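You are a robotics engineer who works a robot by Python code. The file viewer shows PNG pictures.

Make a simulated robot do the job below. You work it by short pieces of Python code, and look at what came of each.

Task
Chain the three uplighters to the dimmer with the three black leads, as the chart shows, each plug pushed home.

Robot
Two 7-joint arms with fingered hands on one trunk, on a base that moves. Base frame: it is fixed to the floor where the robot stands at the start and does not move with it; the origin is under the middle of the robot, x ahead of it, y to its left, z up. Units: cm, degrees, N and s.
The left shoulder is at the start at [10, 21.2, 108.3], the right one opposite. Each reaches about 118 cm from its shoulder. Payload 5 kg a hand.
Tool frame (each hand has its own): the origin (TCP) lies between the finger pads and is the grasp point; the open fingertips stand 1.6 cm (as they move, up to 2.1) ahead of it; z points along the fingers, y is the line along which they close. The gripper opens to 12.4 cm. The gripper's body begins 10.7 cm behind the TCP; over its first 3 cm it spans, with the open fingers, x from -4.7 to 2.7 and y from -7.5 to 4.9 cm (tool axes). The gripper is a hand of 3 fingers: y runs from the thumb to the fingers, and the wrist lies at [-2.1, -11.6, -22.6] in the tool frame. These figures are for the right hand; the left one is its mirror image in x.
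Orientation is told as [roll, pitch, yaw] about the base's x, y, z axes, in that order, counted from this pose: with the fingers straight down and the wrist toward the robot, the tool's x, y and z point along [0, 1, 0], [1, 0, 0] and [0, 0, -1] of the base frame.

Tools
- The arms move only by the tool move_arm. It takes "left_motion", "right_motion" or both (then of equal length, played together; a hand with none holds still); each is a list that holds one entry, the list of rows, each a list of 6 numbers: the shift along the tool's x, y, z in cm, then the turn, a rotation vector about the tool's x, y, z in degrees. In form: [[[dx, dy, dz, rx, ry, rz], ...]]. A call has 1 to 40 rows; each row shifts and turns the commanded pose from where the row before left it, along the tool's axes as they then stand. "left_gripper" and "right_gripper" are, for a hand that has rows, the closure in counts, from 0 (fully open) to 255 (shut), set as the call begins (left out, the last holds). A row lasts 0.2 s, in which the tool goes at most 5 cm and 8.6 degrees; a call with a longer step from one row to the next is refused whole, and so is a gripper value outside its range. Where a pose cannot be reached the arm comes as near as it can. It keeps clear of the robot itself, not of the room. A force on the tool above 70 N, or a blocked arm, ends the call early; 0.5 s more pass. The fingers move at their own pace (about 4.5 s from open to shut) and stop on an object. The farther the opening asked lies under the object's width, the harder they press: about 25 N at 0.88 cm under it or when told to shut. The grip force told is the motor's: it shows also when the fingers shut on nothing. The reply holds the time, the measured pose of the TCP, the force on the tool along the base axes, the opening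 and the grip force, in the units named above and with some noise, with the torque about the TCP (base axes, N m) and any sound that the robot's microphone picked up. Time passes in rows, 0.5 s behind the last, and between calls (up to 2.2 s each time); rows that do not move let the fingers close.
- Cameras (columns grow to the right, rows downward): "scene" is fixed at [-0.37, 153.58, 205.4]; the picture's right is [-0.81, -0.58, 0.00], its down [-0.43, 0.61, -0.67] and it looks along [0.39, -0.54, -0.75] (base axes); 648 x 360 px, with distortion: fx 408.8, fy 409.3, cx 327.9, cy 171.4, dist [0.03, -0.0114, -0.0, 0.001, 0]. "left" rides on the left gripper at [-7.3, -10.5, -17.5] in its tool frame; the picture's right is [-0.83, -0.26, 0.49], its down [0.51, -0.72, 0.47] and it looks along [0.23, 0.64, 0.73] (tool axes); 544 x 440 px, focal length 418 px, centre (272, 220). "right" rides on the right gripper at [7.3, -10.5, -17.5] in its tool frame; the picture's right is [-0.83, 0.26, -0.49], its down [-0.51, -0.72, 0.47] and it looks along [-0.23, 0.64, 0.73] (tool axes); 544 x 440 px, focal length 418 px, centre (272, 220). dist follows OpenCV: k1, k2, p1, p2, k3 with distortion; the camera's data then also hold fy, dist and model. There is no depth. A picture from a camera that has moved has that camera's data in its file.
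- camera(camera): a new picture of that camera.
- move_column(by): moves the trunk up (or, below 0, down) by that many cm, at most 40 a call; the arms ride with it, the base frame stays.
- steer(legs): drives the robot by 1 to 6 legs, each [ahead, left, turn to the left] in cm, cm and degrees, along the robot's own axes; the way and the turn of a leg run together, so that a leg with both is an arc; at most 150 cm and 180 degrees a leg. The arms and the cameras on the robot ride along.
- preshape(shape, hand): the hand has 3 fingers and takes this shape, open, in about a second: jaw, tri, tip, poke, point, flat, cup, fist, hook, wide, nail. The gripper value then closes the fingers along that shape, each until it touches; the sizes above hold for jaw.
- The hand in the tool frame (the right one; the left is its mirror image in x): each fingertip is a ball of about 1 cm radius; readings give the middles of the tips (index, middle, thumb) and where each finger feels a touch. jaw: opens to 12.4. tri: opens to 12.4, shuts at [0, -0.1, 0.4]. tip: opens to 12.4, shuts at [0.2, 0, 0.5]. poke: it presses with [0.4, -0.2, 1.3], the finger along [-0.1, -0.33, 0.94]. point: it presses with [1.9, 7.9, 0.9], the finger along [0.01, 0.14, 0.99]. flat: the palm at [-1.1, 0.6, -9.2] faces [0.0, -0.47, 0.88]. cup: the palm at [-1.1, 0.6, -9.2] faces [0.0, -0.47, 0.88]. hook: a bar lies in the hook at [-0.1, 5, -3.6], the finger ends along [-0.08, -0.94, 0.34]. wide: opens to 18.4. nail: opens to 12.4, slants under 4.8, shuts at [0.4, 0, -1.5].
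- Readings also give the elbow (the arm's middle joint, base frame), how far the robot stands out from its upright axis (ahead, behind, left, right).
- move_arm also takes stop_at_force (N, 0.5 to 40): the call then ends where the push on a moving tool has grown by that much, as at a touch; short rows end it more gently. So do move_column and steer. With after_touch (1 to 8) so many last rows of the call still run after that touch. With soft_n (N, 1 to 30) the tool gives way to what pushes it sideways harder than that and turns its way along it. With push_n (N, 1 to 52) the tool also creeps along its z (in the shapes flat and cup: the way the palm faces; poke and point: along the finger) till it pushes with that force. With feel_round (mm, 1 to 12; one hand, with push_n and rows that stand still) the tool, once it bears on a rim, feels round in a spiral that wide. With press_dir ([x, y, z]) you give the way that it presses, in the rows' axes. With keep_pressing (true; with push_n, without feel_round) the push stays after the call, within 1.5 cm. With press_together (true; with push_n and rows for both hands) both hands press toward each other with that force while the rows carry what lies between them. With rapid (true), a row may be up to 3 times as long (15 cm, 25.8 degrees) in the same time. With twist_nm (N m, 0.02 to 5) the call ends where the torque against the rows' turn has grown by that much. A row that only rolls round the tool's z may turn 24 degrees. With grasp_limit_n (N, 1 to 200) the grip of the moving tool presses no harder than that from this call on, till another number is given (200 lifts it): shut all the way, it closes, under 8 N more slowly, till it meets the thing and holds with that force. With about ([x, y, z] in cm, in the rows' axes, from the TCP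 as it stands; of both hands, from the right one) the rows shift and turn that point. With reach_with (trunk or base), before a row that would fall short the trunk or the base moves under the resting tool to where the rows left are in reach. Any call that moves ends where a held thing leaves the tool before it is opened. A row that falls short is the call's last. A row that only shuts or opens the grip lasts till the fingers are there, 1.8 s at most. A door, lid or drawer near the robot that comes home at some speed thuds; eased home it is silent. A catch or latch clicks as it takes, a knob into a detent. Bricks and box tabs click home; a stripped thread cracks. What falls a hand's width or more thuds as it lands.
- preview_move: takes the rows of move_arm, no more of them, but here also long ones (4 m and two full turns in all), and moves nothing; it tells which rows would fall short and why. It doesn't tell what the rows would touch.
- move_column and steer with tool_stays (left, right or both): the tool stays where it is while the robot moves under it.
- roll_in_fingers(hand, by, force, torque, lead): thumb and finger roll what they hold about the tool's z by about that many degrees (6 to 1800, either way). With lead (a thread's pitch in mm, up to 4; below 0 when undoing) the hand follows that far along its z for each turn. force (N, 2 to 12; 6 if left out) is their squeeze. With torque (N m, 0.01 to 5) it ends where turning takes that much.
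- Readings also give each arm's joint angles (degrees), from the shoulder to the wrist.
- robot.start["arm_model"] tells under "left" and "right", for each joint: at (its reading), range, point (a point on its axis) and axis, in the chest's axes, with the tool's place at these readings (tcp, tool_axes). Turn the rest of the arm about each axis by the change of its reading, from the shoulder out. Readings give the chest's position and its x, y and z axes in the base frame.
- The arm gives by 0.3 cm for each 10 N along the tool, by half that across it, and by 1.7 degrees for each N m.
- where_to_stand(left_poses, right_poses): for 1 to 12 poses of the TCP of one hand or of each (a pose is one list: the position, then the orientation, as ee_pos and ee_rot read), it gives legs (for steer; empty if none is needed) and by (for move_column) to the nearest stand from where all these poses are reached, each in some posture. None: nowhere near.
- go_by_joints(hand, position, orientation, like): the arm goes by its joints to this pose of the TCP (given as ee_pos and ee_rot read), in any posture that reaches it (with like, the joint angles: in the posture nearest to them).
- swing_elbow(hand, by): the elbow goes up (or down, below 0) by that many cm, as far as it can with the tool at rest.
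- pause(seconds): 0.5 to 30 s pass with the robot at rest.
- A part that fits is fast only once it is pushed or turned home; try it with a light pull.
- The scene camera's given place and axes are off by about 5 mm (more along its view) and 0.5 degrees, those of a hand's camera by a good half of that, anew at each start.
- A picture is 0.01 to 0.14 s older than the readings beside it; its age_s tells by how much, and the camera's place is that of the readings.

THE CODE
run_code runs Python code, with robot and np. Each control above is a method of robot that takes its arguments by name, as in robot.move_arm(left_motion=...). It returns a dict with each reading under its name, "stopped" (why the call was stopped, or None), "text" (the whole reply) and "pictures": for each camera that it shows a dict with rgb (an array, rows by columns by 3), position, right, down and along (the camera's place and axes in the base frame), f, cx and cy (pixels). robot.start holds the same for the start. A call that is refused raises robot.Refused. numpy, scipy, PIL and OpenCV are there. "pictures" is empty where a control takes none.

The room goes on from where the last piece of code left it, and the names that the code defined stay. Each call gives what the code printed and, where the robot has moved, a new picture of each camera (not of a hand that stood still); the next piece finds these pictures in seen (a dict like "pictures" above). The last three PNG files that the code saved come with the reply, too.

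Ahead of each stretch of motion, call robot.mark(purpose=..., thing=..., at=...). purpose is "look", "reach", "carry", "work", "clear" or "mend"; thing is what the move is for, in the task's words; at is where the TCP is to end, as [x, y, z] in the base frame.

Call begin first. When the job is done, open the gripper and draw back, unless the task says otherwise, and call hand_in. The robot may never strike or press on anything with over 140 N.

Request:
begin()

```text
The code runs in /workdir/runs/start0.
t: 0.0
left_ee_pos: [50.62, 69.81, 122.32]
left_ee_rot: [0.0, 0.1, 0.1]
left_ft_force: [-0.8, 1.4, -0.8]
left_wrist_torque: [0.01, -0.04, 0.02]
left_gripper_width: 12.36
left_grasp_force: 0.0
left_shape: jaw
left_fingertips: [[-0.87, 7.06, 0.46], [1.56, 7.07, 0.5], [-0.01, -7.22, 0.24]]
left_joint angles: [40.9, 88.1, 48.4, 92.4, 89.0, -106.0, 1.1]
left_elbow: [12.44, 69.01, 109.62]
right_ee_pos: [72.67, 5.42, 114.4]
right_ee_rot: [0.1, 0.0, 0.0]
right_ft_force: [-0.2, 0.3, -0.2]
right_wrist_torque: [-0.02, 0.01, 0.0]
right_gripper_width: 12.37
right_grasp_force: 0.1
right_shape: jaw
right_fingertips: [[0.88, 7.18, 0.43], [-1.59, 7.18, 0.46], [-0.04, -7.28, 0.17]]
right_joint angles: [128.4, 17.9, -55.6, 102.2, 59.0, -115.2, 66.9]
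right_elbow: [56.37, -32.9, 112.2]
trunk travel left (down, up): [-27.2, 29.2]
robot x, y, heading: [-0.02, 0.52, -0.1]
stands out: [82.2, 29.8, 79.6, 41.5]
chest position: [8.37, -0.11, 109.47]
chest axes: [[0.8057, 0.0, -0.5923], [0.0, 1.0, 0.0], [0.5923, 0.0, 0.8057]]
at 0 s; pictures: scene, right, left
```

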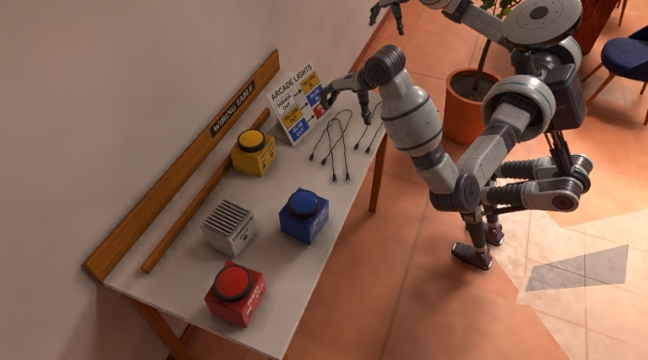

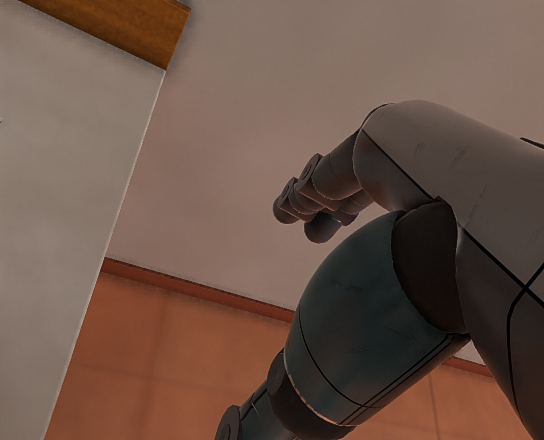

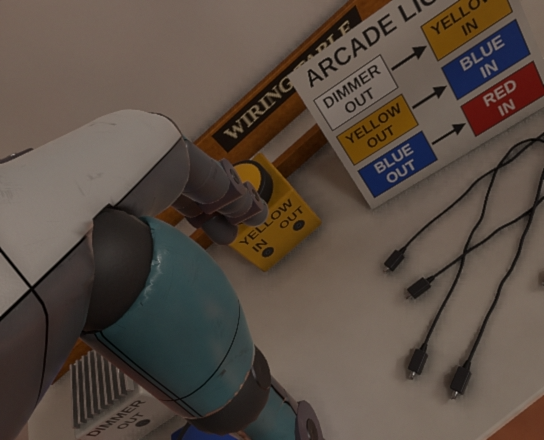

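```python
from PIL import Image
import cv2, os
print(robot.start.keys())
P=robot.start['pictures']
for k,v in P.items():
    print(k,{a:(b if a!='rgb' else b.shape) for a,b in v.items()})
print(robot.start['arm_model'])
def up(pic,name,box=None,s=3):
    im=Image.fromarray(np.asarray(pic['rgb']).astype('uint8'))
    if box: im=im.crop(box)
    im=im.resize((int(im.width*s),int(im.height*s)),Image.LANCZOS); im.save(name)
up(P['scene'],'a.png',(170,40,410,350),5)
up(P['left'],'b.png',None,2.5)
print(os.getcwd())
```

```text
dict_keys(['stopped', 'text', 't', 'left_ee_pos', 'left_ee_rot', 'left_ft_force', 'left_wrist_torque', 'left_gripper_width', 'left_grasp_force', 'left_shape', 'left_fingertips', 'left_joint angles', 'left_elbow', 'right_ee_pos', 'right_ee_rot', 'right_ft_force', 'right_wrist_torque', 'right_gripper_width', 'right_grasp_force', 'right_shape', 'right_fingertips', 'right_joint angles', 'right_elbow', 'trunk travel left (down, up)', 'robot x, y, heading', 'stands out', 'chest position', 'chest axes', 'pictures', 'arm_model'])
scene {'position': array([ -0.37, 153.58, 205.4 ]), 'right': array([-0.814 , -0.5808,  0.    ]), 'down': array([-0.4328,  0.6066, -0.6669]), 'along': array([ 0.3873, -0.5429, -0.7452]), 'f': 408.8, 'cx': 327.9, 'cy': 171.4, 'fy': 409.3, 'dist': array([ 0.03  , -0.0114, -0.    ,  0.001 ,  0.    ]), 'model': 'radial', 'age_s': 0.063, 'rgb': (360, 648, 3)}
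right {'position': array([ 62.08,  12.88, 132.05]), 'right': array([ 0.2609, -0.8301,  0.4927]), 'down': array([-0.7218, -0.5067, -0.4713]), 'along': array([ 0.641 , -0.2328, -0.7314]), 'f': 417.6, 'cx': 272.0, 'cy': 220.0, 'age_s': 0.045, 'rgb': (440, 544, 3)}
left {'position': array([ 40.05,  62.36, 139.7 ]), 'right': array([-0.2615, -0.8302, -0.4923]), 'down': array([-0.7209,  0.5072, -0.4724]), 'along': array([ 0.6418,  0.2313, -0.7312]), 'f': 417.6, 'cx': 272.0, 'cy': 220.0, 'age_s': 0.041, 'rgb': (440, 544, 3)}
{'left': {'at': [40.87, 88.08, 48.39, 92.45, 89.01, -105.98, 1.05], 'range': [[-66.0, 170.0], [-23.0, 147.0], [-147.0, 147.0], [2.0, 144.0], [-164.0, 164.0], [-115.0, 115.0], [-172.0, 172.0]], 'point': [[2.0, 12.79, 0.0], [2.0, 21.17, 0.0], [2.31, 35.52, -0.36], [3.1, 69.08, 2.37], [3.35, 72.42, 16.57], [3.72, 71.89, 46.59], [8.99, 71.89, 45.01]], 'axis': [[0.0, -1.0, 0.0], [0.7562, 0.0, 0.6544], [-0.022, -0.9994, 0.0254], [0.9997, -0.0223, -0.0126], [-0.0122, 0.0176, -0.9998], [-0.0053, -0.9998, -0.0176], [-0.9579, 0.0, 0.2871]], 'slides': [False, False, False, False, False, False, False], 'tcp': [26.4, 69.75, 35.28], 'tool_axes': [[0.0, 1.0, 0.0], [0.8057, 0.0, 0.5923], [0.5923, 0.0, -0.8057]]}, 'right': {'at': [128.39, 17.88, -55.64, 102.16, 59.02, -115.16, 66.94], 'range': [[-66.0, 170.0], [-23.0, 147.0], [-147.0, 147.0], [2.0, 144.0], [-164.0, 164.0], [-115.0, 115.0], [-172.0, 172.0]], 'point': [[2.0, -12.8, 0.0], [2.0, -21.17, 0.0], [12.71, -25.58, 8.48], [37.14, -33.04, 30.43], [35.33, -21.75, 39.48], [26.16, 3.25, 53.35], [31.42, 3.25, 51.77]], 'axis': [[0.0, -1.0, 0.0], [0.621, 0.0, -0.7838], [0.746, -0.3069, 0.591], [-0.6484, -0.5371, 0.5395], [-0.3055, 0.8327, 0.4618], [0.264, -0.3919, 0.8813], [0.9579, 0.0, -0.287]], 'slides': [False, False, False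, False, False, False, False], 'tcp': [48.84, 5.39, 42.04], 'tool_axes': [[0.0001, 1.0, 0.0002], [0.8057, -0.0002, 0.5923], [0.5923, 0.0001, -0.8057]]}}
/workdir/runs/start0
at 0 s; pictures: a.png, b.png
```

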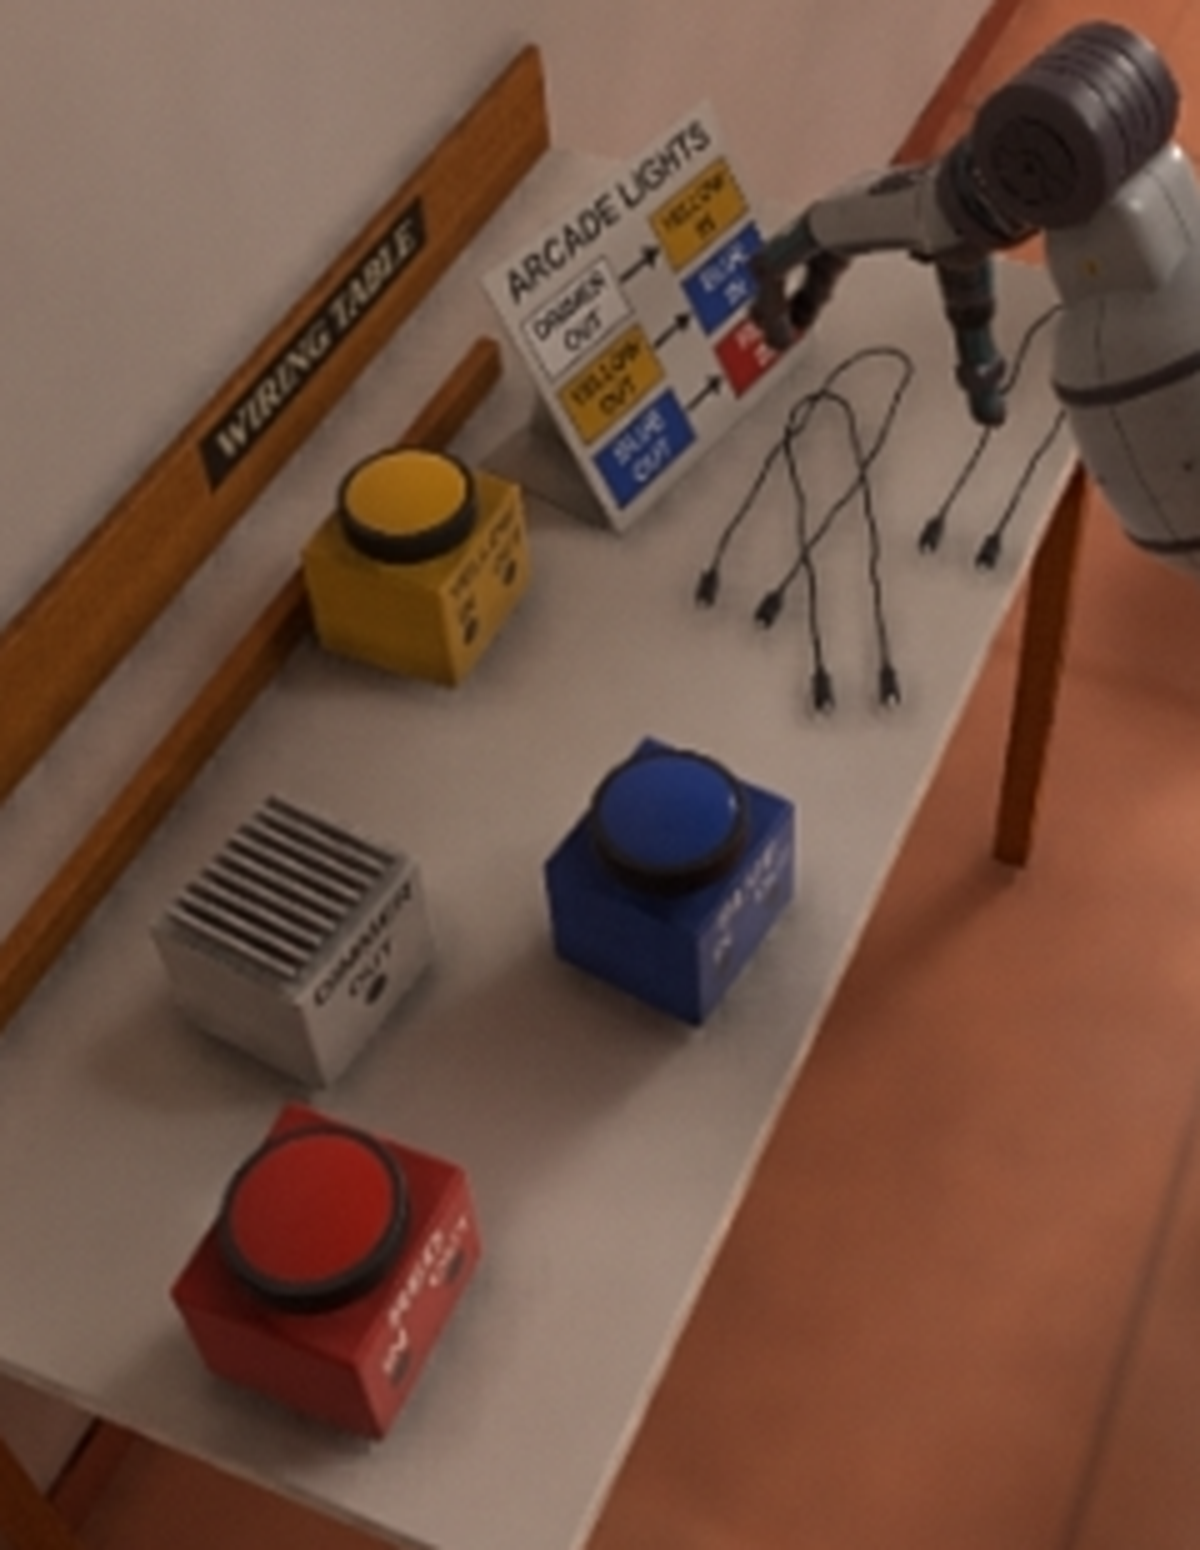

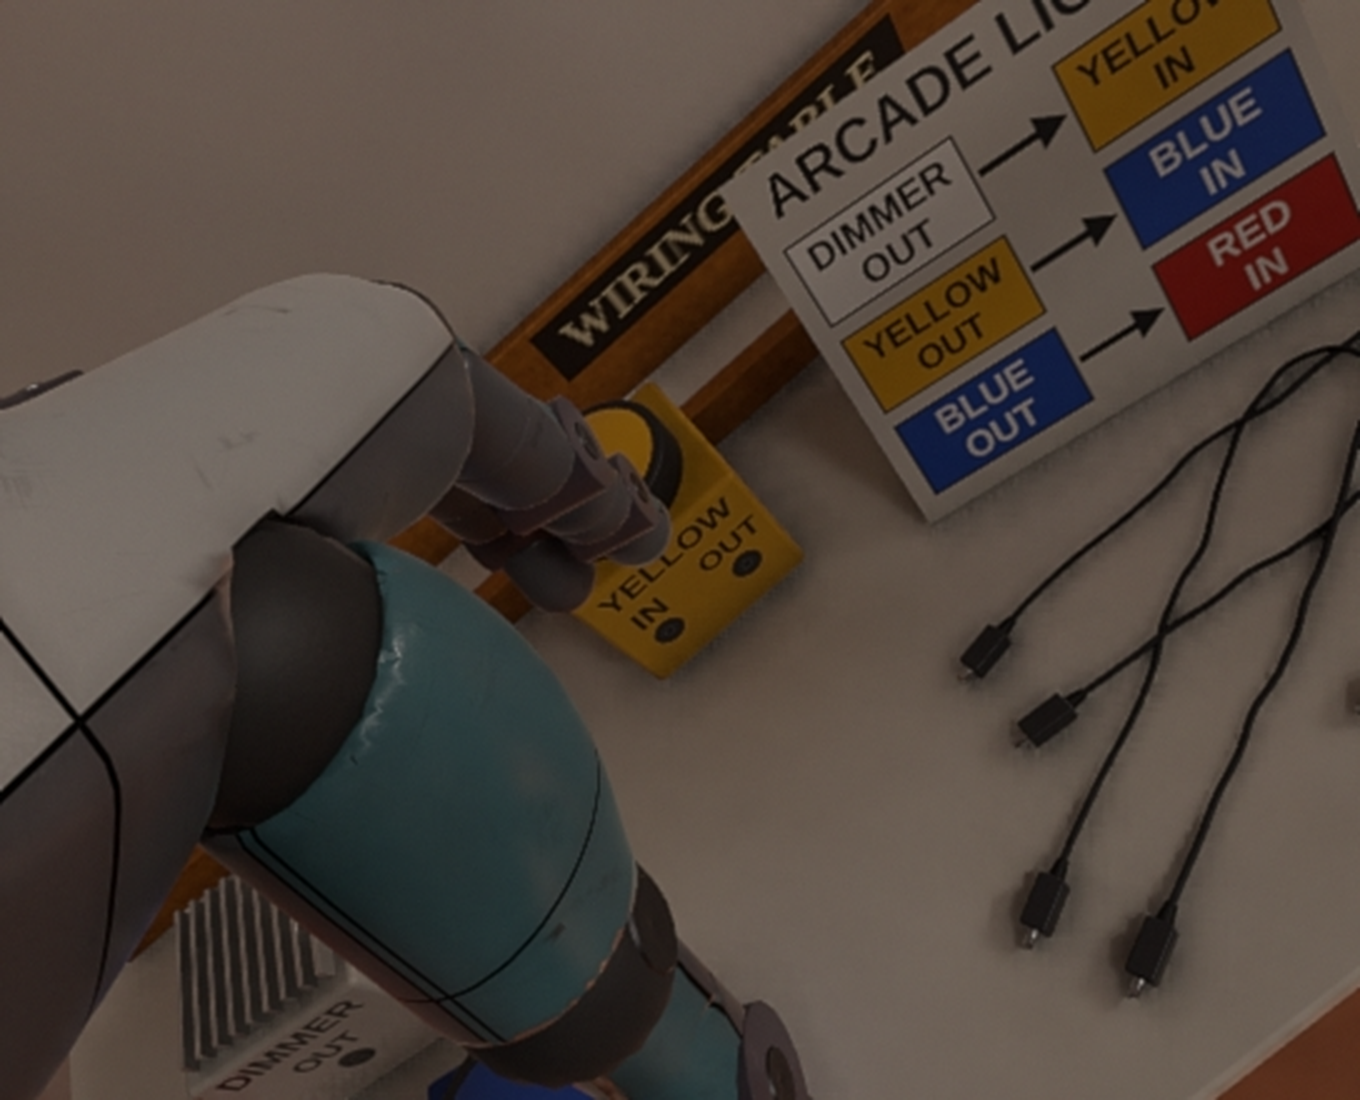

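```python
from scipy.spatial.transform import Rotation as Rot
def getpic(cam):
    r=robot.camera(camera=cam)
    return r['pictures'][cam]
def avg(cam,n=8):
    ps=[getpic(cam) for i in range(n)]
    p=dict(ps[-1]); p['rgb']=np.mean([q['rgb'].astype(float) for q in ps],0)
    for k in ['position','right','down','along']: p[k]=np.mean([q[k] for q in ps],0)
    return p
def ray(p,u,v):
    x=(u-p['cx'])/p['f']; y=(v-p['cy'])/p.get('fy',p['f'])
    if 'dist' in p:
        K=np.array([[p['f'],0,p['cx']],[0,p['fy'],p['cy']],[0,0,1]])
        x,y=cv2.undistortPoints(np.array([[[u,v]]],float),K,np.array(p['dist']))[0,0]
    d=x*np.array(p['right'])+y*np.array(p['down'])+np.array(p['along'])
    return np.array(p['position'],float),d/np.linalg.norm(d)
def proj(p,X):
    d=np.array(X,float)-p['position']
    c=np.array([d@p['right'],d@p['down'],d@p['along']])
    x,y=c[0]/c[2],c[1]/c[2]
    if 'dist' in p:
        k1,k2,p1,p2,k3=p['dist']; r2=x*x+y*y; g=1+k1*r2+k2*r2*r2+k3*r2**3
        x,y=x*g+2*p1*x*y+p2*(r2+2*x*x), y*g+p1*(r2+2*y*y)+2*p2*x*y
    return np.array([p['cx']+p['f']*x,p['cy']+p.get('fy',p['f'])*y])
def onz(p,u,v,z):
    o,d=ray(p,u,v); return o+d*(z-o[2])/d[2]
def tri(obs):
    A=np.zeros((3,3));b=np.zeros(3)
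    rs=[ray(*o) for o in obs]
    for o,d in rs:
        M=np.eye(3)-np.outer(d,d);A+=M;b+=M@o
    X=np.linalg.solve(A,b)
    return X,[round(float(np.linalg.norm(np.cross(X-o,d))),2) for o,d in rs]
from PIL import ImageDraw
def up(pic,name,box=None,s=3,gain=1.0,gamma=1.0,grid=0,pts=None):
    a=np.clip((np.asarray(pic['rgb'],float)/255*gain),0,1)**gamma*255
    im=Image.fromarray(a.astype('uint8'))
    if box is None: box=(0,0,im.width,im.height)
    box=tuple(int(b) for b in box)
    im=im.crop(box)
    im=im.resize((int(im.width*s),int(im.height*s)),Image.BICUBIC)
    d=ImageDraw.Draw(im)
    if grid:
        for u in range((box[0]//grid+1)*grid,box[2],grid):
            x=(u-box[0]+.5)*s; d.line([x,0,x,8],fill=(0,255,0)); d.text((x+2,8),str(u),fill=(0,255,0))
            for v in range((box[1]//grid+1)*grid,box[3],grid):
                y=(v-box[1]+.5)*s; d.line([x-2,y,x+2,y],fill=(0,255,0)); d.line([x,y-2,x,y+2],fill=(0,255,0))
        for v in range((box[1]//grid+1)*grid,box[3],grid):
            y=(v-box[1]+.5)*s; d.line([0,y,8,y],fill=(0,255,0)); d.text((10,y-5),str(v),fill=(0,255,0))
    if pts is not None:
        for q in pts:
            x=(q[0]-box[0]+.5)*s;y=(q[1]-box[1]+.5)*s
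            d.ellipse([x-2,y-2,x+2,y+2],fill=(255,0,255))
    im.save(name)
np.set_printoptions(precision=2,suppress=True)
r=robot.camera(camera='scene'); print(r.keys(), r['text'])
S0=avg('scene',10); L0=avg('left',10); R0=avg('right',4)
print(robot.camera(camera='scene')['text'])
up(S0,'a.png',(190,175,340,335),8,1.4,0.8,10)
up(S0,'b.png',(220,95,400,195),8,1.4,0.8,10)
up(L0,'c.png',(210,140,544,420),4,1.8,0.8,20)
```

```text
dict_keys(['stopped', 'text', 'taken', 'pictures']) taken
taken
at 0 s; pictures: a.png, b.png, c.png
```

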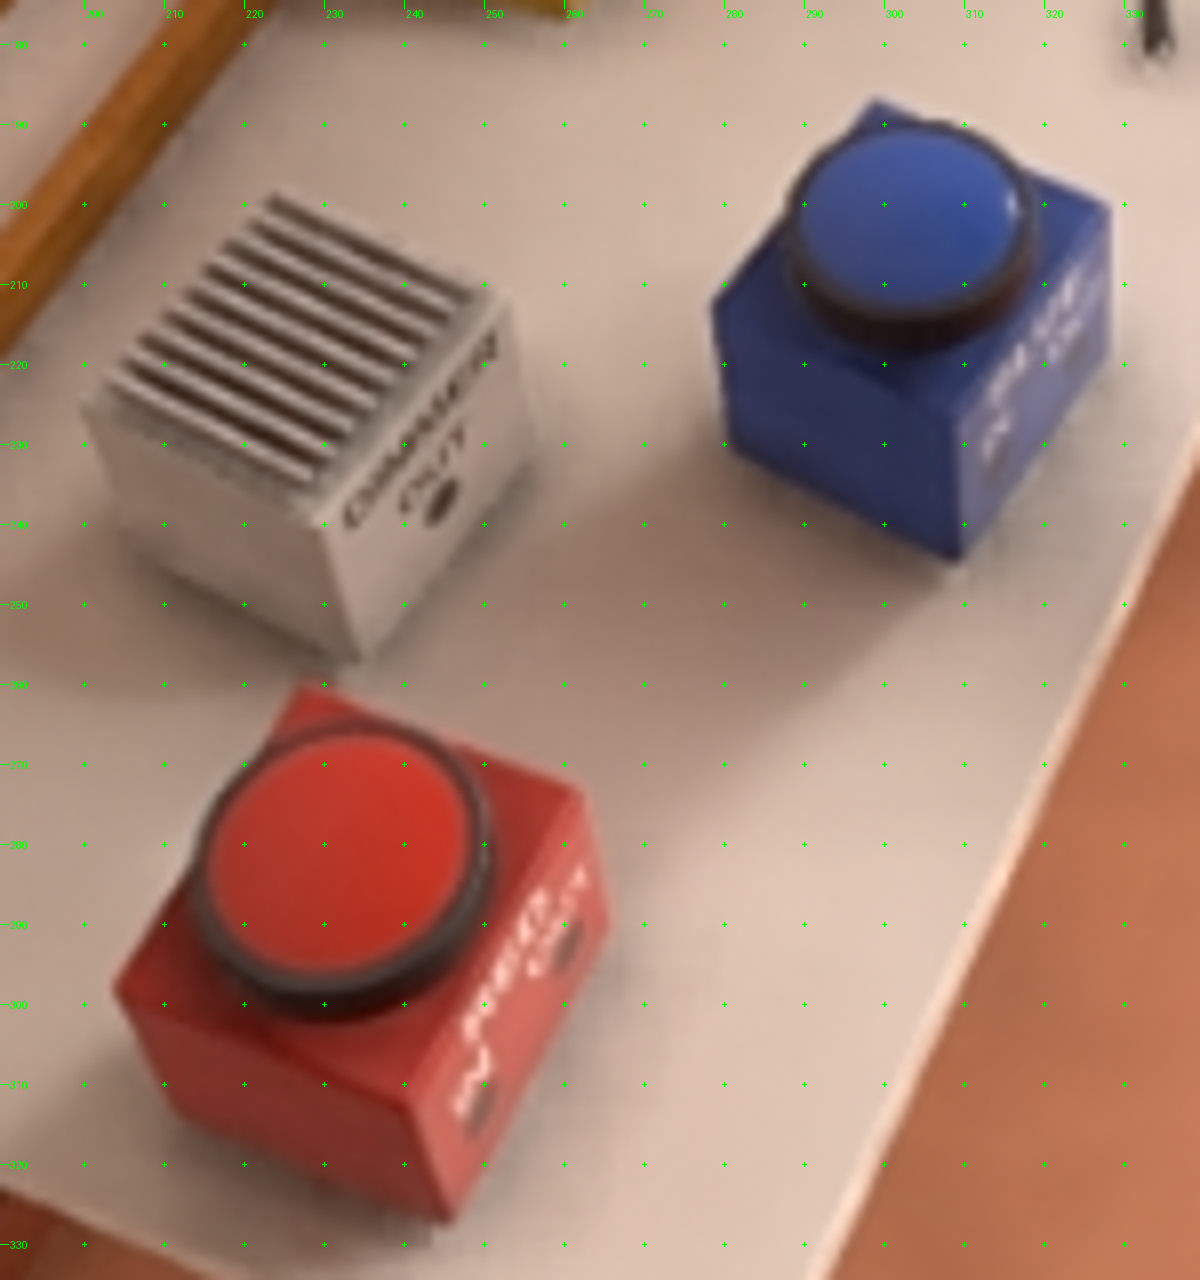

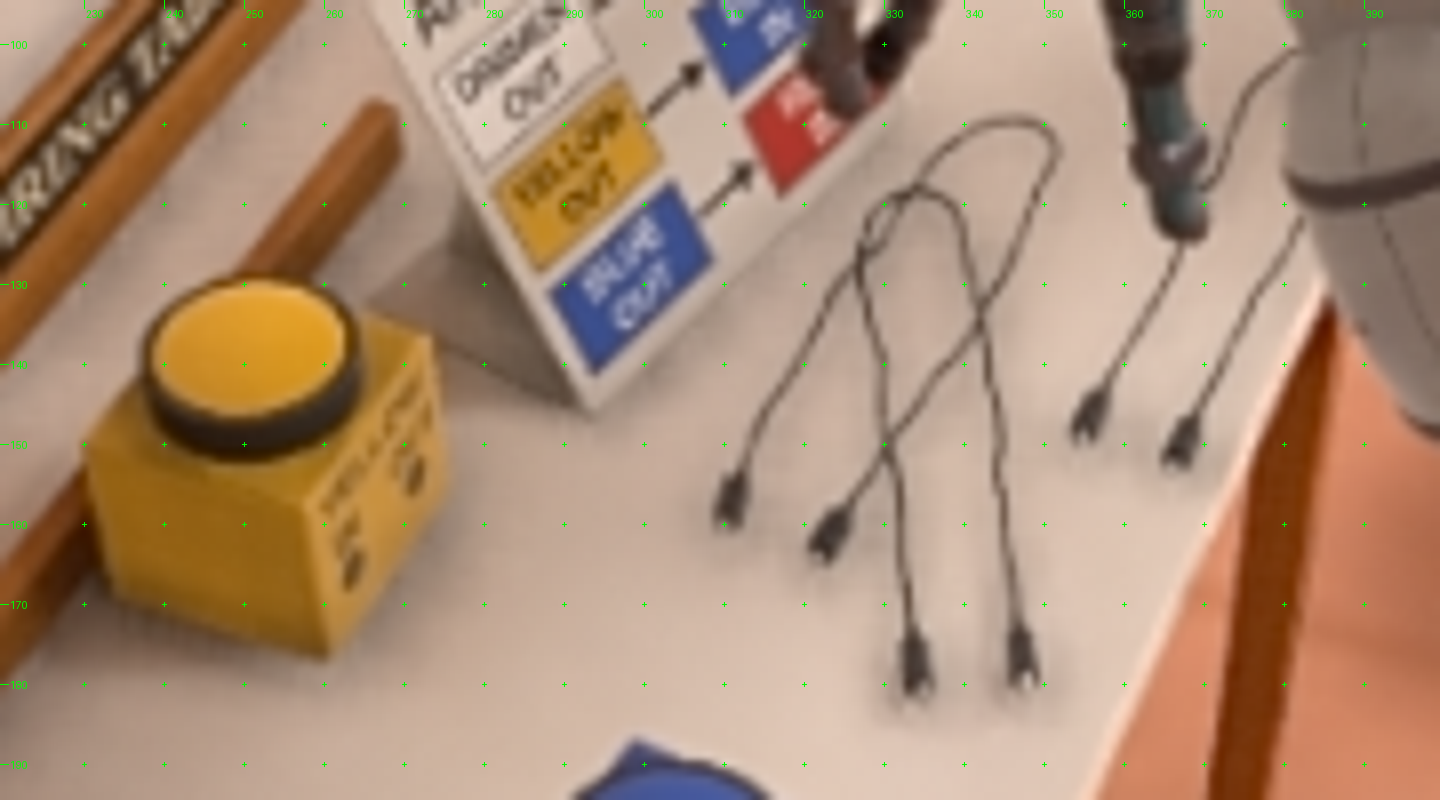

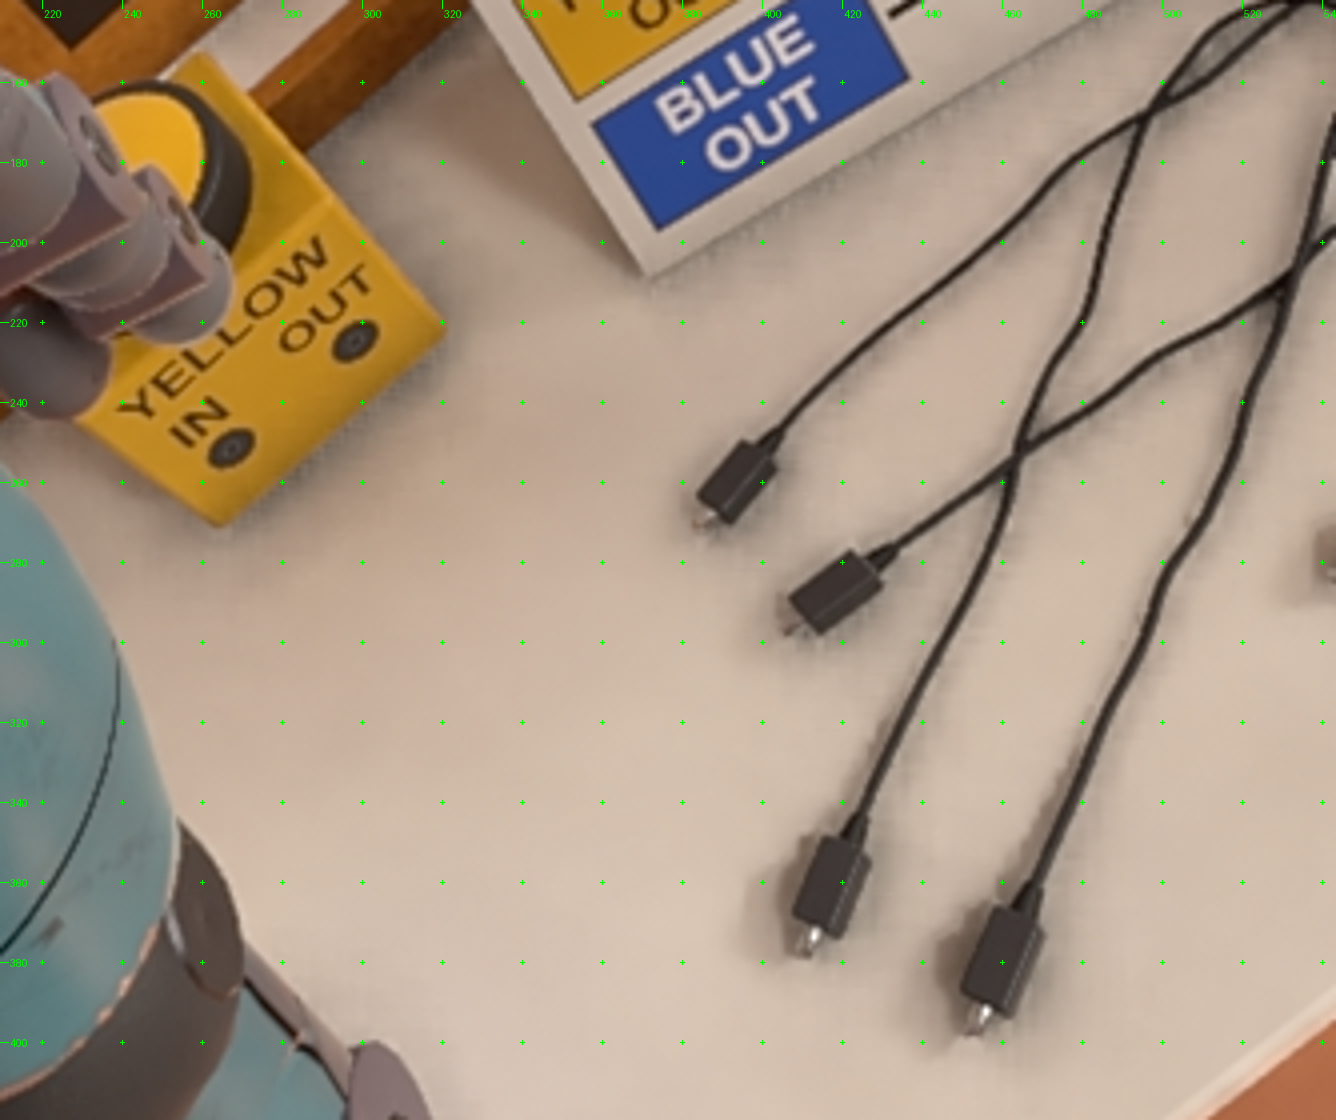

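```python
pairs={'chartcorner':((293.7,145.7),(371.5,208)),
'yel_bl':((260.5,176.5),(264,270.7)),'yel_br':((276,154),(320.5,221.5)),'yel_tr':((273.5,136.7),(292,189.5)),
'yin':((263.2,166),(267.3,251.3)),'yout':((271.3,153.8),(298.3,224.6)),
'pA1':((310.8,156.5),(393.5,259.5)),'pA2':((323.3,161),(418.3,287)),'pB1':((333.9,177),(417.3,361)),'pB2':((347,176),(459.8,379.5)),
'dout':((244.6,237.1),(143,422.5)),
'cross':((330.6,150),(464,251.5))}
for k,(a,b) in pairs.items():
    print(k,*tri([(S0,*a),(L0,*b)]))
```

```text
chartcorner [80.3  63.56 85.73] [1.18, 1.18]
yel_bl [80.34 84.06 85.53] [1.14, 1.14]
yel_br [82.94 71.71 86.  ] [1.2, 1.2]
yel_tr [83.18 71.82 95.63] [1.03, 1.03]
yin [81.07 81.24 88.61] [1.08, 1.08]
yout [82.51 74.69 88.84] [1.2, 1.2]
pA1 [70.34 64.66 86.37] [1.25, 1.25]
pA2 [64.86 63.71 86.53] [1.13, 1.13]
pB1 [56.44 68.29 86.97] [1.11, 1.11]
pB2 [52.6  65.06 87.26] [1.05, 1.05]
dout [ 64.57 108.93  88.95] [1.0, 1.0]
cross [66.59 56.35 85.74] [1.05, 1.05]
at 0 s; pictures: none, as the robot has not moved
```

```python
zt=85.6
for k,(u,v,z) in {'yel_tl':(257.5,157.3,95.6),'yel_tr':(273.5,136.7,95.6),'yel_tbl':(230,149.8,95.6),
 'dim_tl':(229,239.5,95.6),'dim_tr':(253,210.8,95.6),'dim_tbl':(200,225,95.6),'dim_bl':(234.7,257,zt),'dim_br':(256.7,229.5,zt),
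 'blu_tl':(309,226.3,95.6),'blu_tr':(328.3,200.2,95.6),'blu_tbl':(278.3,212.3,95.6),'blu_tbr':(299,186.6,95.6),'blu_bl':(309.3,245,zt),'blu_br':(328.3,218.5,zt),
 'red_tl':(240.2,312,95.6),'red_tr':(262,273.3,95.6),'red_tbl':(203.5,297.8,95.6),'red_tbr':(227,259.8,95.6),'red_bl':(245.8,327.6,zt),'red_br':(266,290,zt),
 'bin':(314,233,88.7),'bout':(323.5,219.5,88.7),'rin':(249.3,313,88.7),'rout':(260.4,292.8,88.7),'dout':(244.6,237.1,88.7),'yin':(263.2,166,88.7),'yout':(271.3,153.8,88.7),
 'C1':(356,146,86.5),'C2':(367.4,149.5,86.5),'A1':(310.8,156.5,86.5),'A2':(323.3,161,86.5),'B1':(333.9,177,86.5),'B2':(347,176,86.5),
 'edge1':(290,334,zt),'edge2':(339,226,zt),'edge3':(384,130,zt),'tcorner':(281,358,zt),'tleft':(190,323,zt),'Aloop':(351,111,zt),'Bloop':(335,118,zt),'Cloop':(381,101,zt),
 'rail_l':(147,272,zt),'rail_r':(269,114,zt),'chart_l':(293.7,145.7,zt),'chart_r':(333,105,zt)}.items():
    print(k,onz(S0,u,v,z))
for k,(u,v,z) in {'edge':(503,419,zt),'edge2':(543,386,zt),'chart_l':(371.5,208,zt),'chart_r':(543,108,zt)}.items(): print(k,onz(L0,u,v,z))
for k,(u,v,z) in {'edge':(165,71,zt),'edge2':(46,439,zt),'chart_r':(1,121,zt)}.items(): print(k,onz(R0,u,v,z))
up(S0,'a.png',(60,0,648,360),2.6,1.3,0.8,20)
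up(L0,'b.png',(370,230,490,410),8,2,0.7,10)
up(L0,'c.png',(440,120,544,280),8,2,0.7,10)
```

```text
yel_tl [82.08 83.07 95.6 ]
yel_tr [84.49 71.15 95.6 ]
yel_tbl [93.16 86.17 95.6 ]
dim_tl [ 65.31 114.85  95.6 ]
dim_tr [ 66.75 102.27  95.6 ]
dim_tbl [ 76.79 116.33  95.6 ]
dim_bl [ 64.95 115.09  85.6 ]
dim_br [ 66.34 102.82  85.6 ]
blu_tl [47.9  96.39 95.6 ]
blu_tr [48.99 84.16 95.6 ]
blu_tbl [59.52 97.87 95.6 ]
blu_tbr [60.78 85.23 95.6 ]
blu_bl [47.63 97.14 85.6 ]
blu_br [48.71 84.54 85.6 ]
red_tl [ 46.25 129.75  95.6 ]
red_tr [ 49.15 117.57  95.6 ]
red_tbl [ 57.52 132.74  95.6 ]
red_tbr [ 60.72 120.33  95.6 ]
red_bl [ 45.91 130.03  85.6 ]
red_br [ 48.84 117.83  85.6 ]
bin [47.92 93.97 88.7 ]
bout [48.55 87.63 88.7 ]
rin [ 46.81 126.94  88.7 ]
rout [ 48.35 120.41  88.7 ]
dout [ 65.86 108.73  88.7 ]
yin [82.32 80.84 88.7 ]
yout [84.09 74.01 88.7 ]
C1 [60.15 48.77 86.5 ]
C2 [55.24 47.77 86.5 ]
A1 [71.72 64.41 86.5 ]
A2 [66.15 63.49 86.5 ]
B1 [57.86 67.97 86.5 ]
B2 [54.04 64.61 86.5 ]
edge1 [ 34.23 123.98  85.6 ]
edge2 [43.8  84.96 85.6 ]
edge3 [56.09 32.73 85.6 ]
tcorner [ 32.13 130.53  85.6 ]
tleft [ 60.22 138.5   85.6 ]
Aloop [74.67 30.4  85.6 ]
Bloop [77.82 38.54 85.6 ]
Cloop [67.27 16.36 85.6 ]
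rail_l [ 84.03 135.23  85.6 ]
rail_r [103.51  53.54  85.6 ]
chart_l [81.83 62.9  85.6 ]
chart_r [83.75 31.64 85.6 ]
edge [46.81 62.97 85.6 ]
edge2 [48.15 57.74 85.6 ]
chart_l [78.94 63.59 85.6 ]
chart_r [79.01 36.39 85.6 ]
edge [118.11  23.71  85.6 ]
edge2 [66.6  11.04 85.6 ]
chart_r [93.86 33.94 85.6 ]
at 0 s; pictures: a.png, b.png, c.png
```

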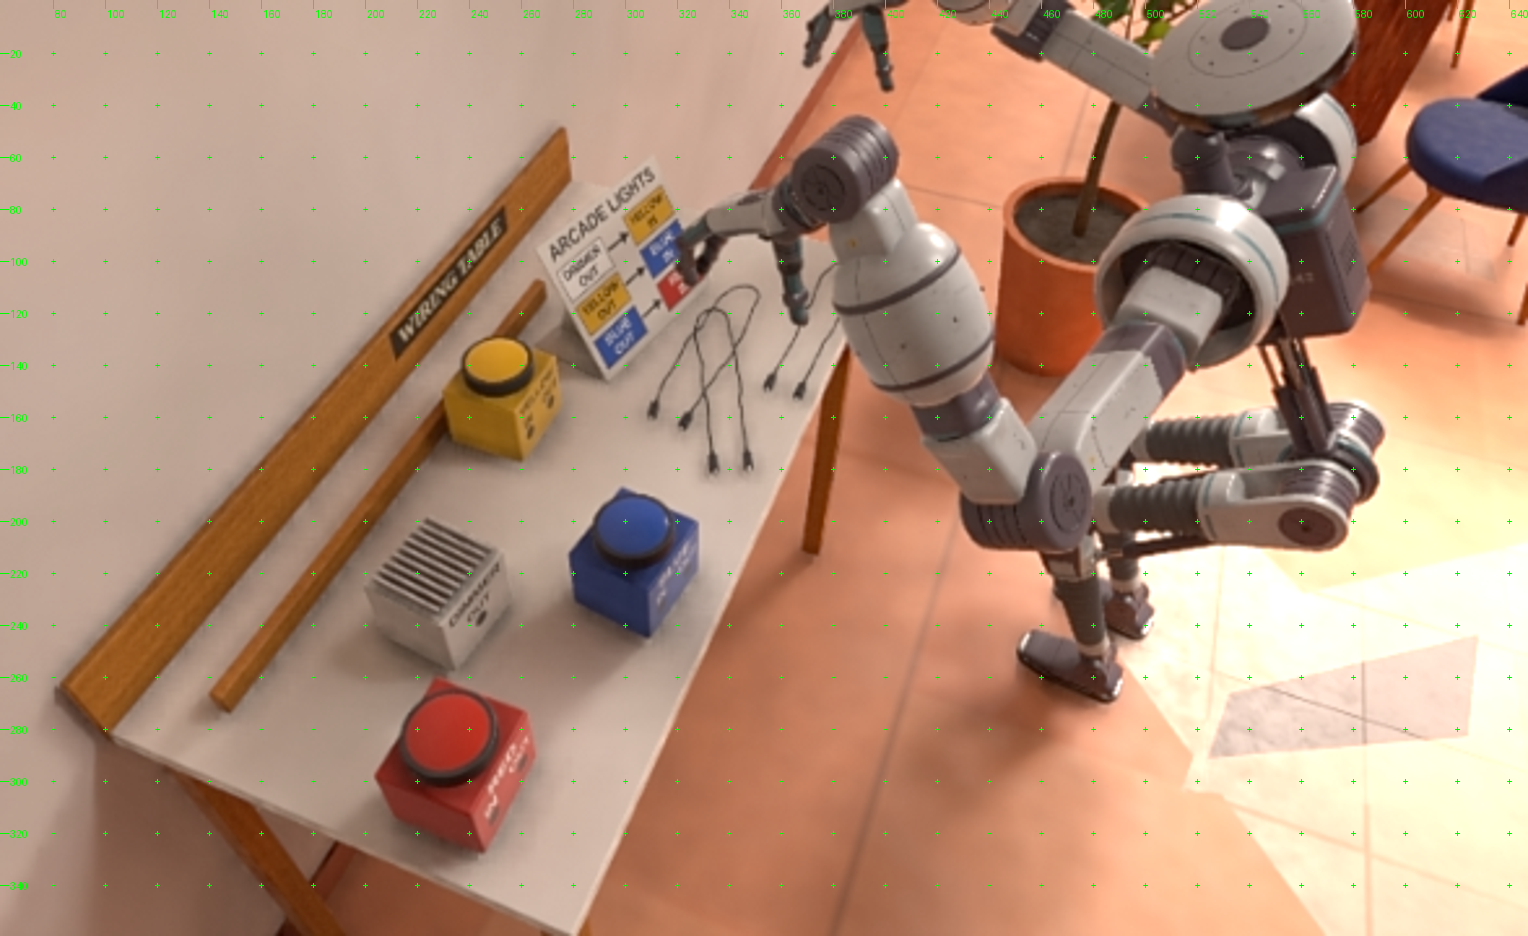

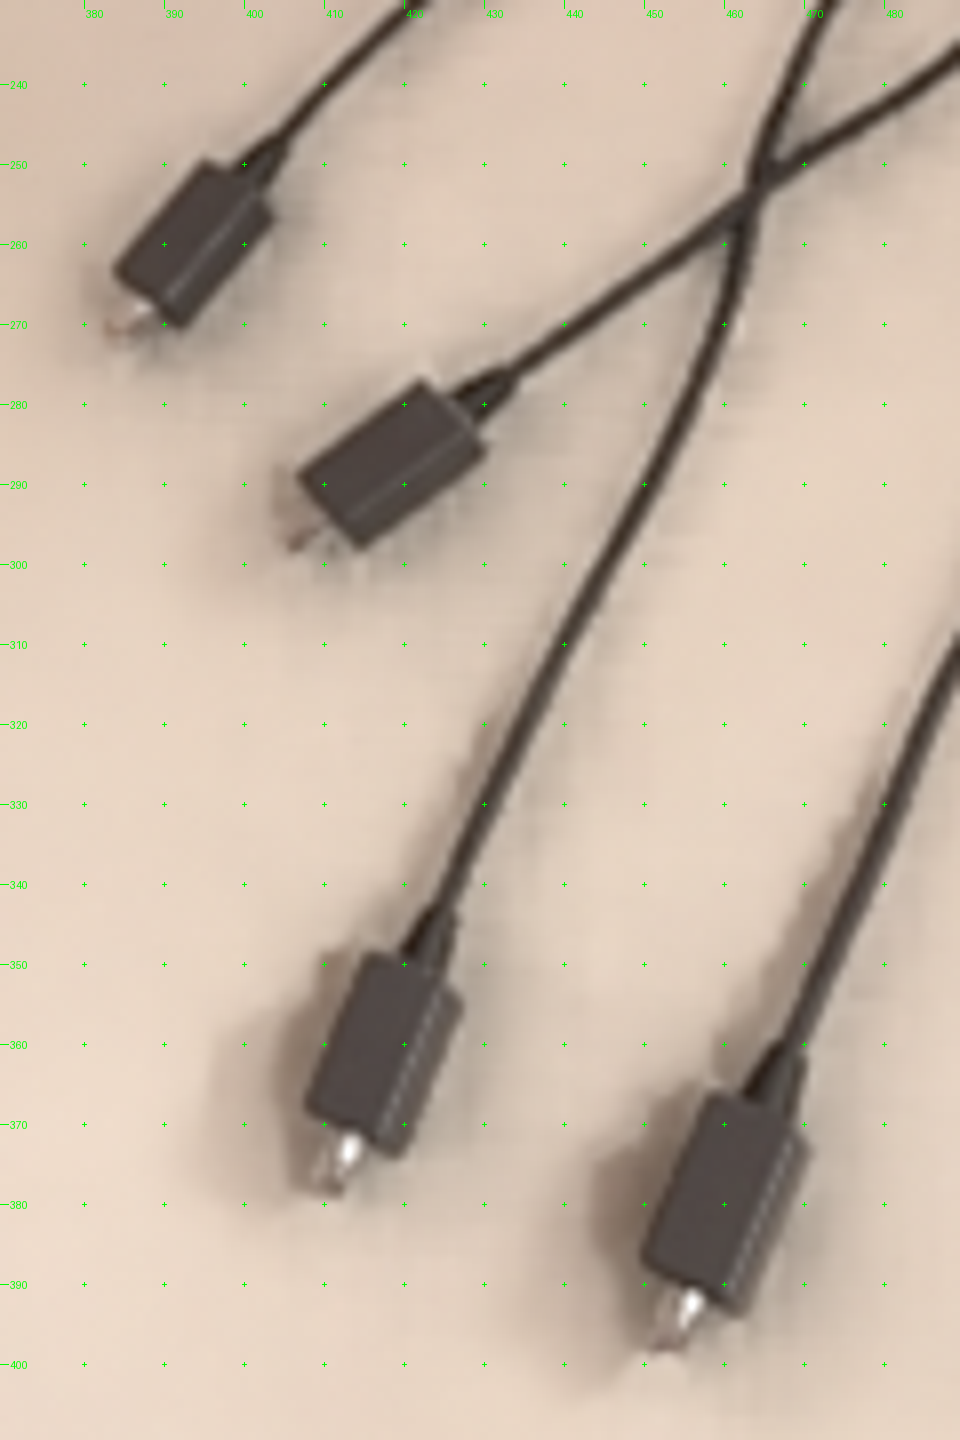

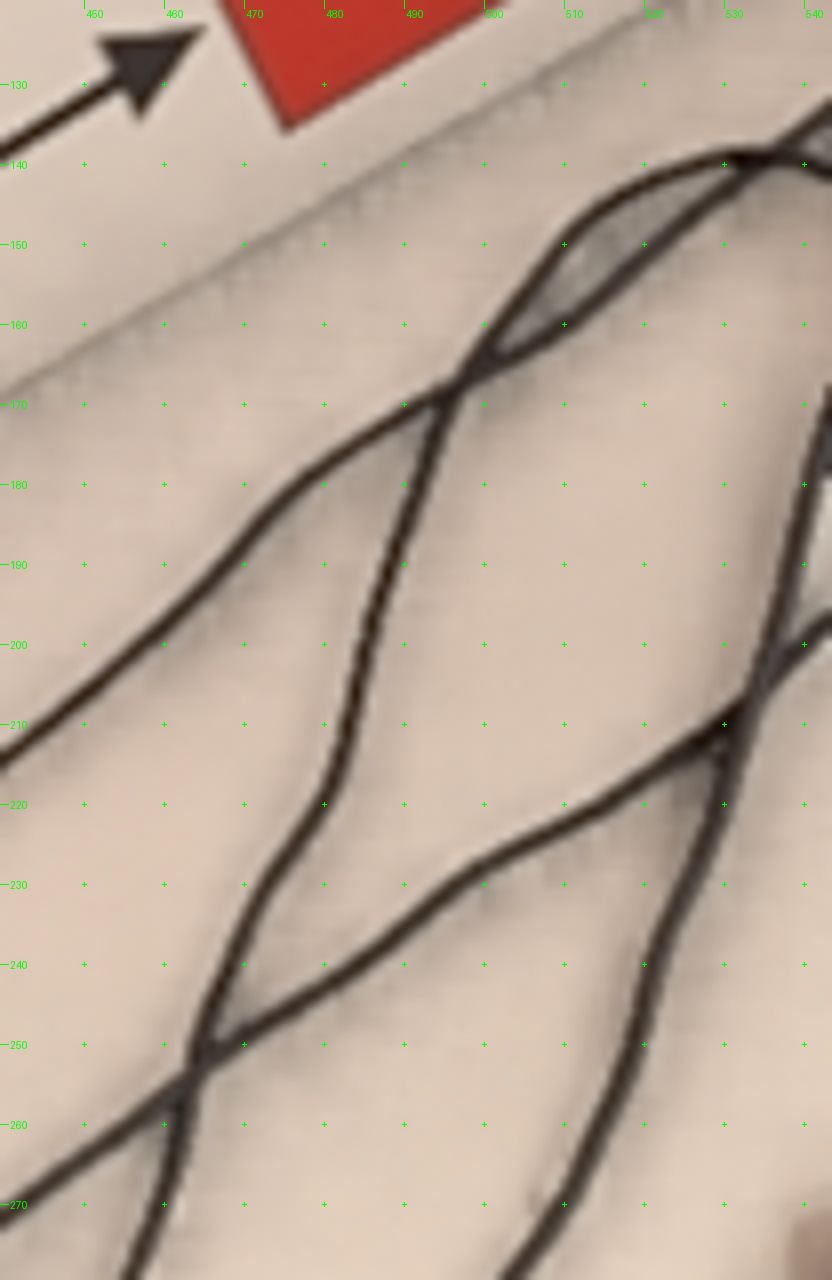

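```python
from scipy.optimize import least_squares, minimize
from scipy.ndimage import map_coordinates, gaussian_filter
def Rz(a): return Rot.from_euler('z',a,degrees=True).as_matrix()
def Ry(a): return Rot.from_euler('y',a,degrees=True).as_matrix()
def Rx(a): return Rot.from_euler('x',a,degrees=True).as_matrix()
R_0=np.array([[0,1,0],[1,0,0],[0,0,-1.]]).T
def rpy2R(e): return Rot.from_euler('xyz',e,degrees=True).as_matrix()@R_0
def R2rpy(R): return Rot.from_matrix(R@R_0.T).as_euler('xyz',degrees=True)
def grip_R(head,t):
    # plug points to heading head (deg); tool leans back by t
    a=np.array([np.cos(np.radians(head)),np.sin(np.radians(head)),0]); u=np.array([0,0,1.])
    c,s=np.cos(np.radians(t)),np.sin(np.radians(t))
    x=c*a+s*u; z=s*a-c*u; y=np.cross(z,x)
    return np.array([x,y,z]).T
def projs(p,X):
    return np.array([proj(p,x) for x in X])
import itertools
from scipy.spatial import ConvexHull
SG=np.array(list(itertools.product([-1,1],repeat=3)))
def sdist(poly,pts):
    h=ConvexHull(poly); return (pts@h.equations[:,:2].T+h.equations[:,2]).max(1)
def contour(p,c,rad,thr=None,s=6):
    g=p['rgb'].mean(2); u0,v0=int(c[0]-rad),int(c[1]-rad)
    uu,vv=np.meshgrid(u0+np.arange(2*rad*s)/s,v0+np.arange(2*rad*s)/s)
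    a=map_coordinates(g,[vv,uu],order=1,mode='nearest')
    if thr is None: thr=(np.percentile(a,5)*0.6+np.percentile(a,60)*0.4)
    cs,_=cv2.findContours((a<thr).astype('uint8'),cv2.RETR_EXTERNAL,cv2.CHAIN_APPROX_NONE)
    cc=max(cs,key=lambda k:cv2.pointPolygonTest(k,(float(rad*s),float(rad*s)),True))[:,0,:]/s+[u0,v0]
    return cc[::2]
init={'A1':((393.5,259.5),105),'A2':((418.3,287),95),'B1':((417.3,361),125),'B2':((459.8,379.5),125)}
cons={k:contour(L0,c,22) for k,(c,h) in init.items()}
def boxpts(x,y,h,dims,z0): return (SG*np.array(dims)/2)@Rz(h).T+[x,y,z0+dims[2]/2]
def res(q):
    out=[]
    for i,k in enumerate(init):
        out.append(sdist(projs(L0,boxpts(*q[3+3*i:6+3*i],q[:3],85.6)),cons[k]))
    return np.concatenate(out)
q0=[3.2,1.6,1.4]+sum([list(onz(L0,*c,86.3)[:2])+[h] for c,h in init.values()],[])
s=least_squares(res,q0,loss='cauchy',f_scale=0.5); s=least_squares(res,s.x,loss='arctan',f_scale=0.5); print(s.x)
pts=np.concatenate([projs(L0,boxpts(*s.x[3+3*i:6+3*i],s.x[:3],85.6)) for i in range(4)])
up(L0,'a.png',(370,230,490,410),8,2,0.7,10,pts)
for u,v in [(100,359),(300,359),(400,359),(500,359),(647,359),(647,200),(0,340)]: print((u,v),onz(S0,u,v,0))
T=35
poses=[list(p)+list(R2rpy(grip_R(h,T))) for p,h in [((52,65,87),125),((56,68,87),125),((70,64.6,87),105),((65,63.7,87),95),((59,49,87),100),((54,48,87),100),((78,80.5,89),12),((79.5,74,89),12),((62,108.5,89),7),((41,93.5,89),6),((41,87,89),6),((40,126,89),13)]]
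print(np.array(poses))
print(robot.where_to_stand(right_poses=poses))
```

```text
[  3.82   1.92   0.    69.37  64.08 105.24  64.01  63.11  95.16  56.17
  67.83 125.29  52.38  64.52 125.35]
(100, 359) [125.19 163.88   0.  ]
(300, 359) [ 47.69 109.15   0.  ]
(400, 359) [ 9.01 81.44  0.  ]
(500, 359) [-29.35  53.69   0.  ]
(647, 359) [-85.05  13.17   0.  ]
(647, 200) [-69.9  -92.38  -0.  ]
(0, 340) [172.62 186.48   0.  ]
[[ 52.   65.   87.   35.    0.   35. ]
 [ 56.   68.   87.   35.    0.   35. ]
 [ 70.   64.6  87.   35.    0.   15. ]
 [ 65.   63.7  87.   35.    0.    5. ]
 [ 59.   49.   87.   35.    0.   10. ]
 [ 54.   48.   87.   35.    0.   10. ]
 [ 78.   80.5  89.   35.    0.  -78. ]
 [ 79.5  74.   89.   35.    0.  -78. ]
 [ 62.  108.5  89.   35.    0.  -83. ]
 [ 41.   93.5  89.   35.    0.  -84. ]
 [ 41.   87.   89.   35.    0.  -84. ]
 [ 40.  126.   89.   35.    0.  -77. ]]
{'stopped': None, 'text': 'legs: [[-7.5, 82.5, 0.0], [0.0, 0.0, 15.0]]\nby: 0.0', 'legs': [[-7.5, 82.5, 0.0], [0.0, 0.0, 15.0]], 'by': 0.0, 'pictures': {}}
at 0 s; pictures: scene, a.png
```

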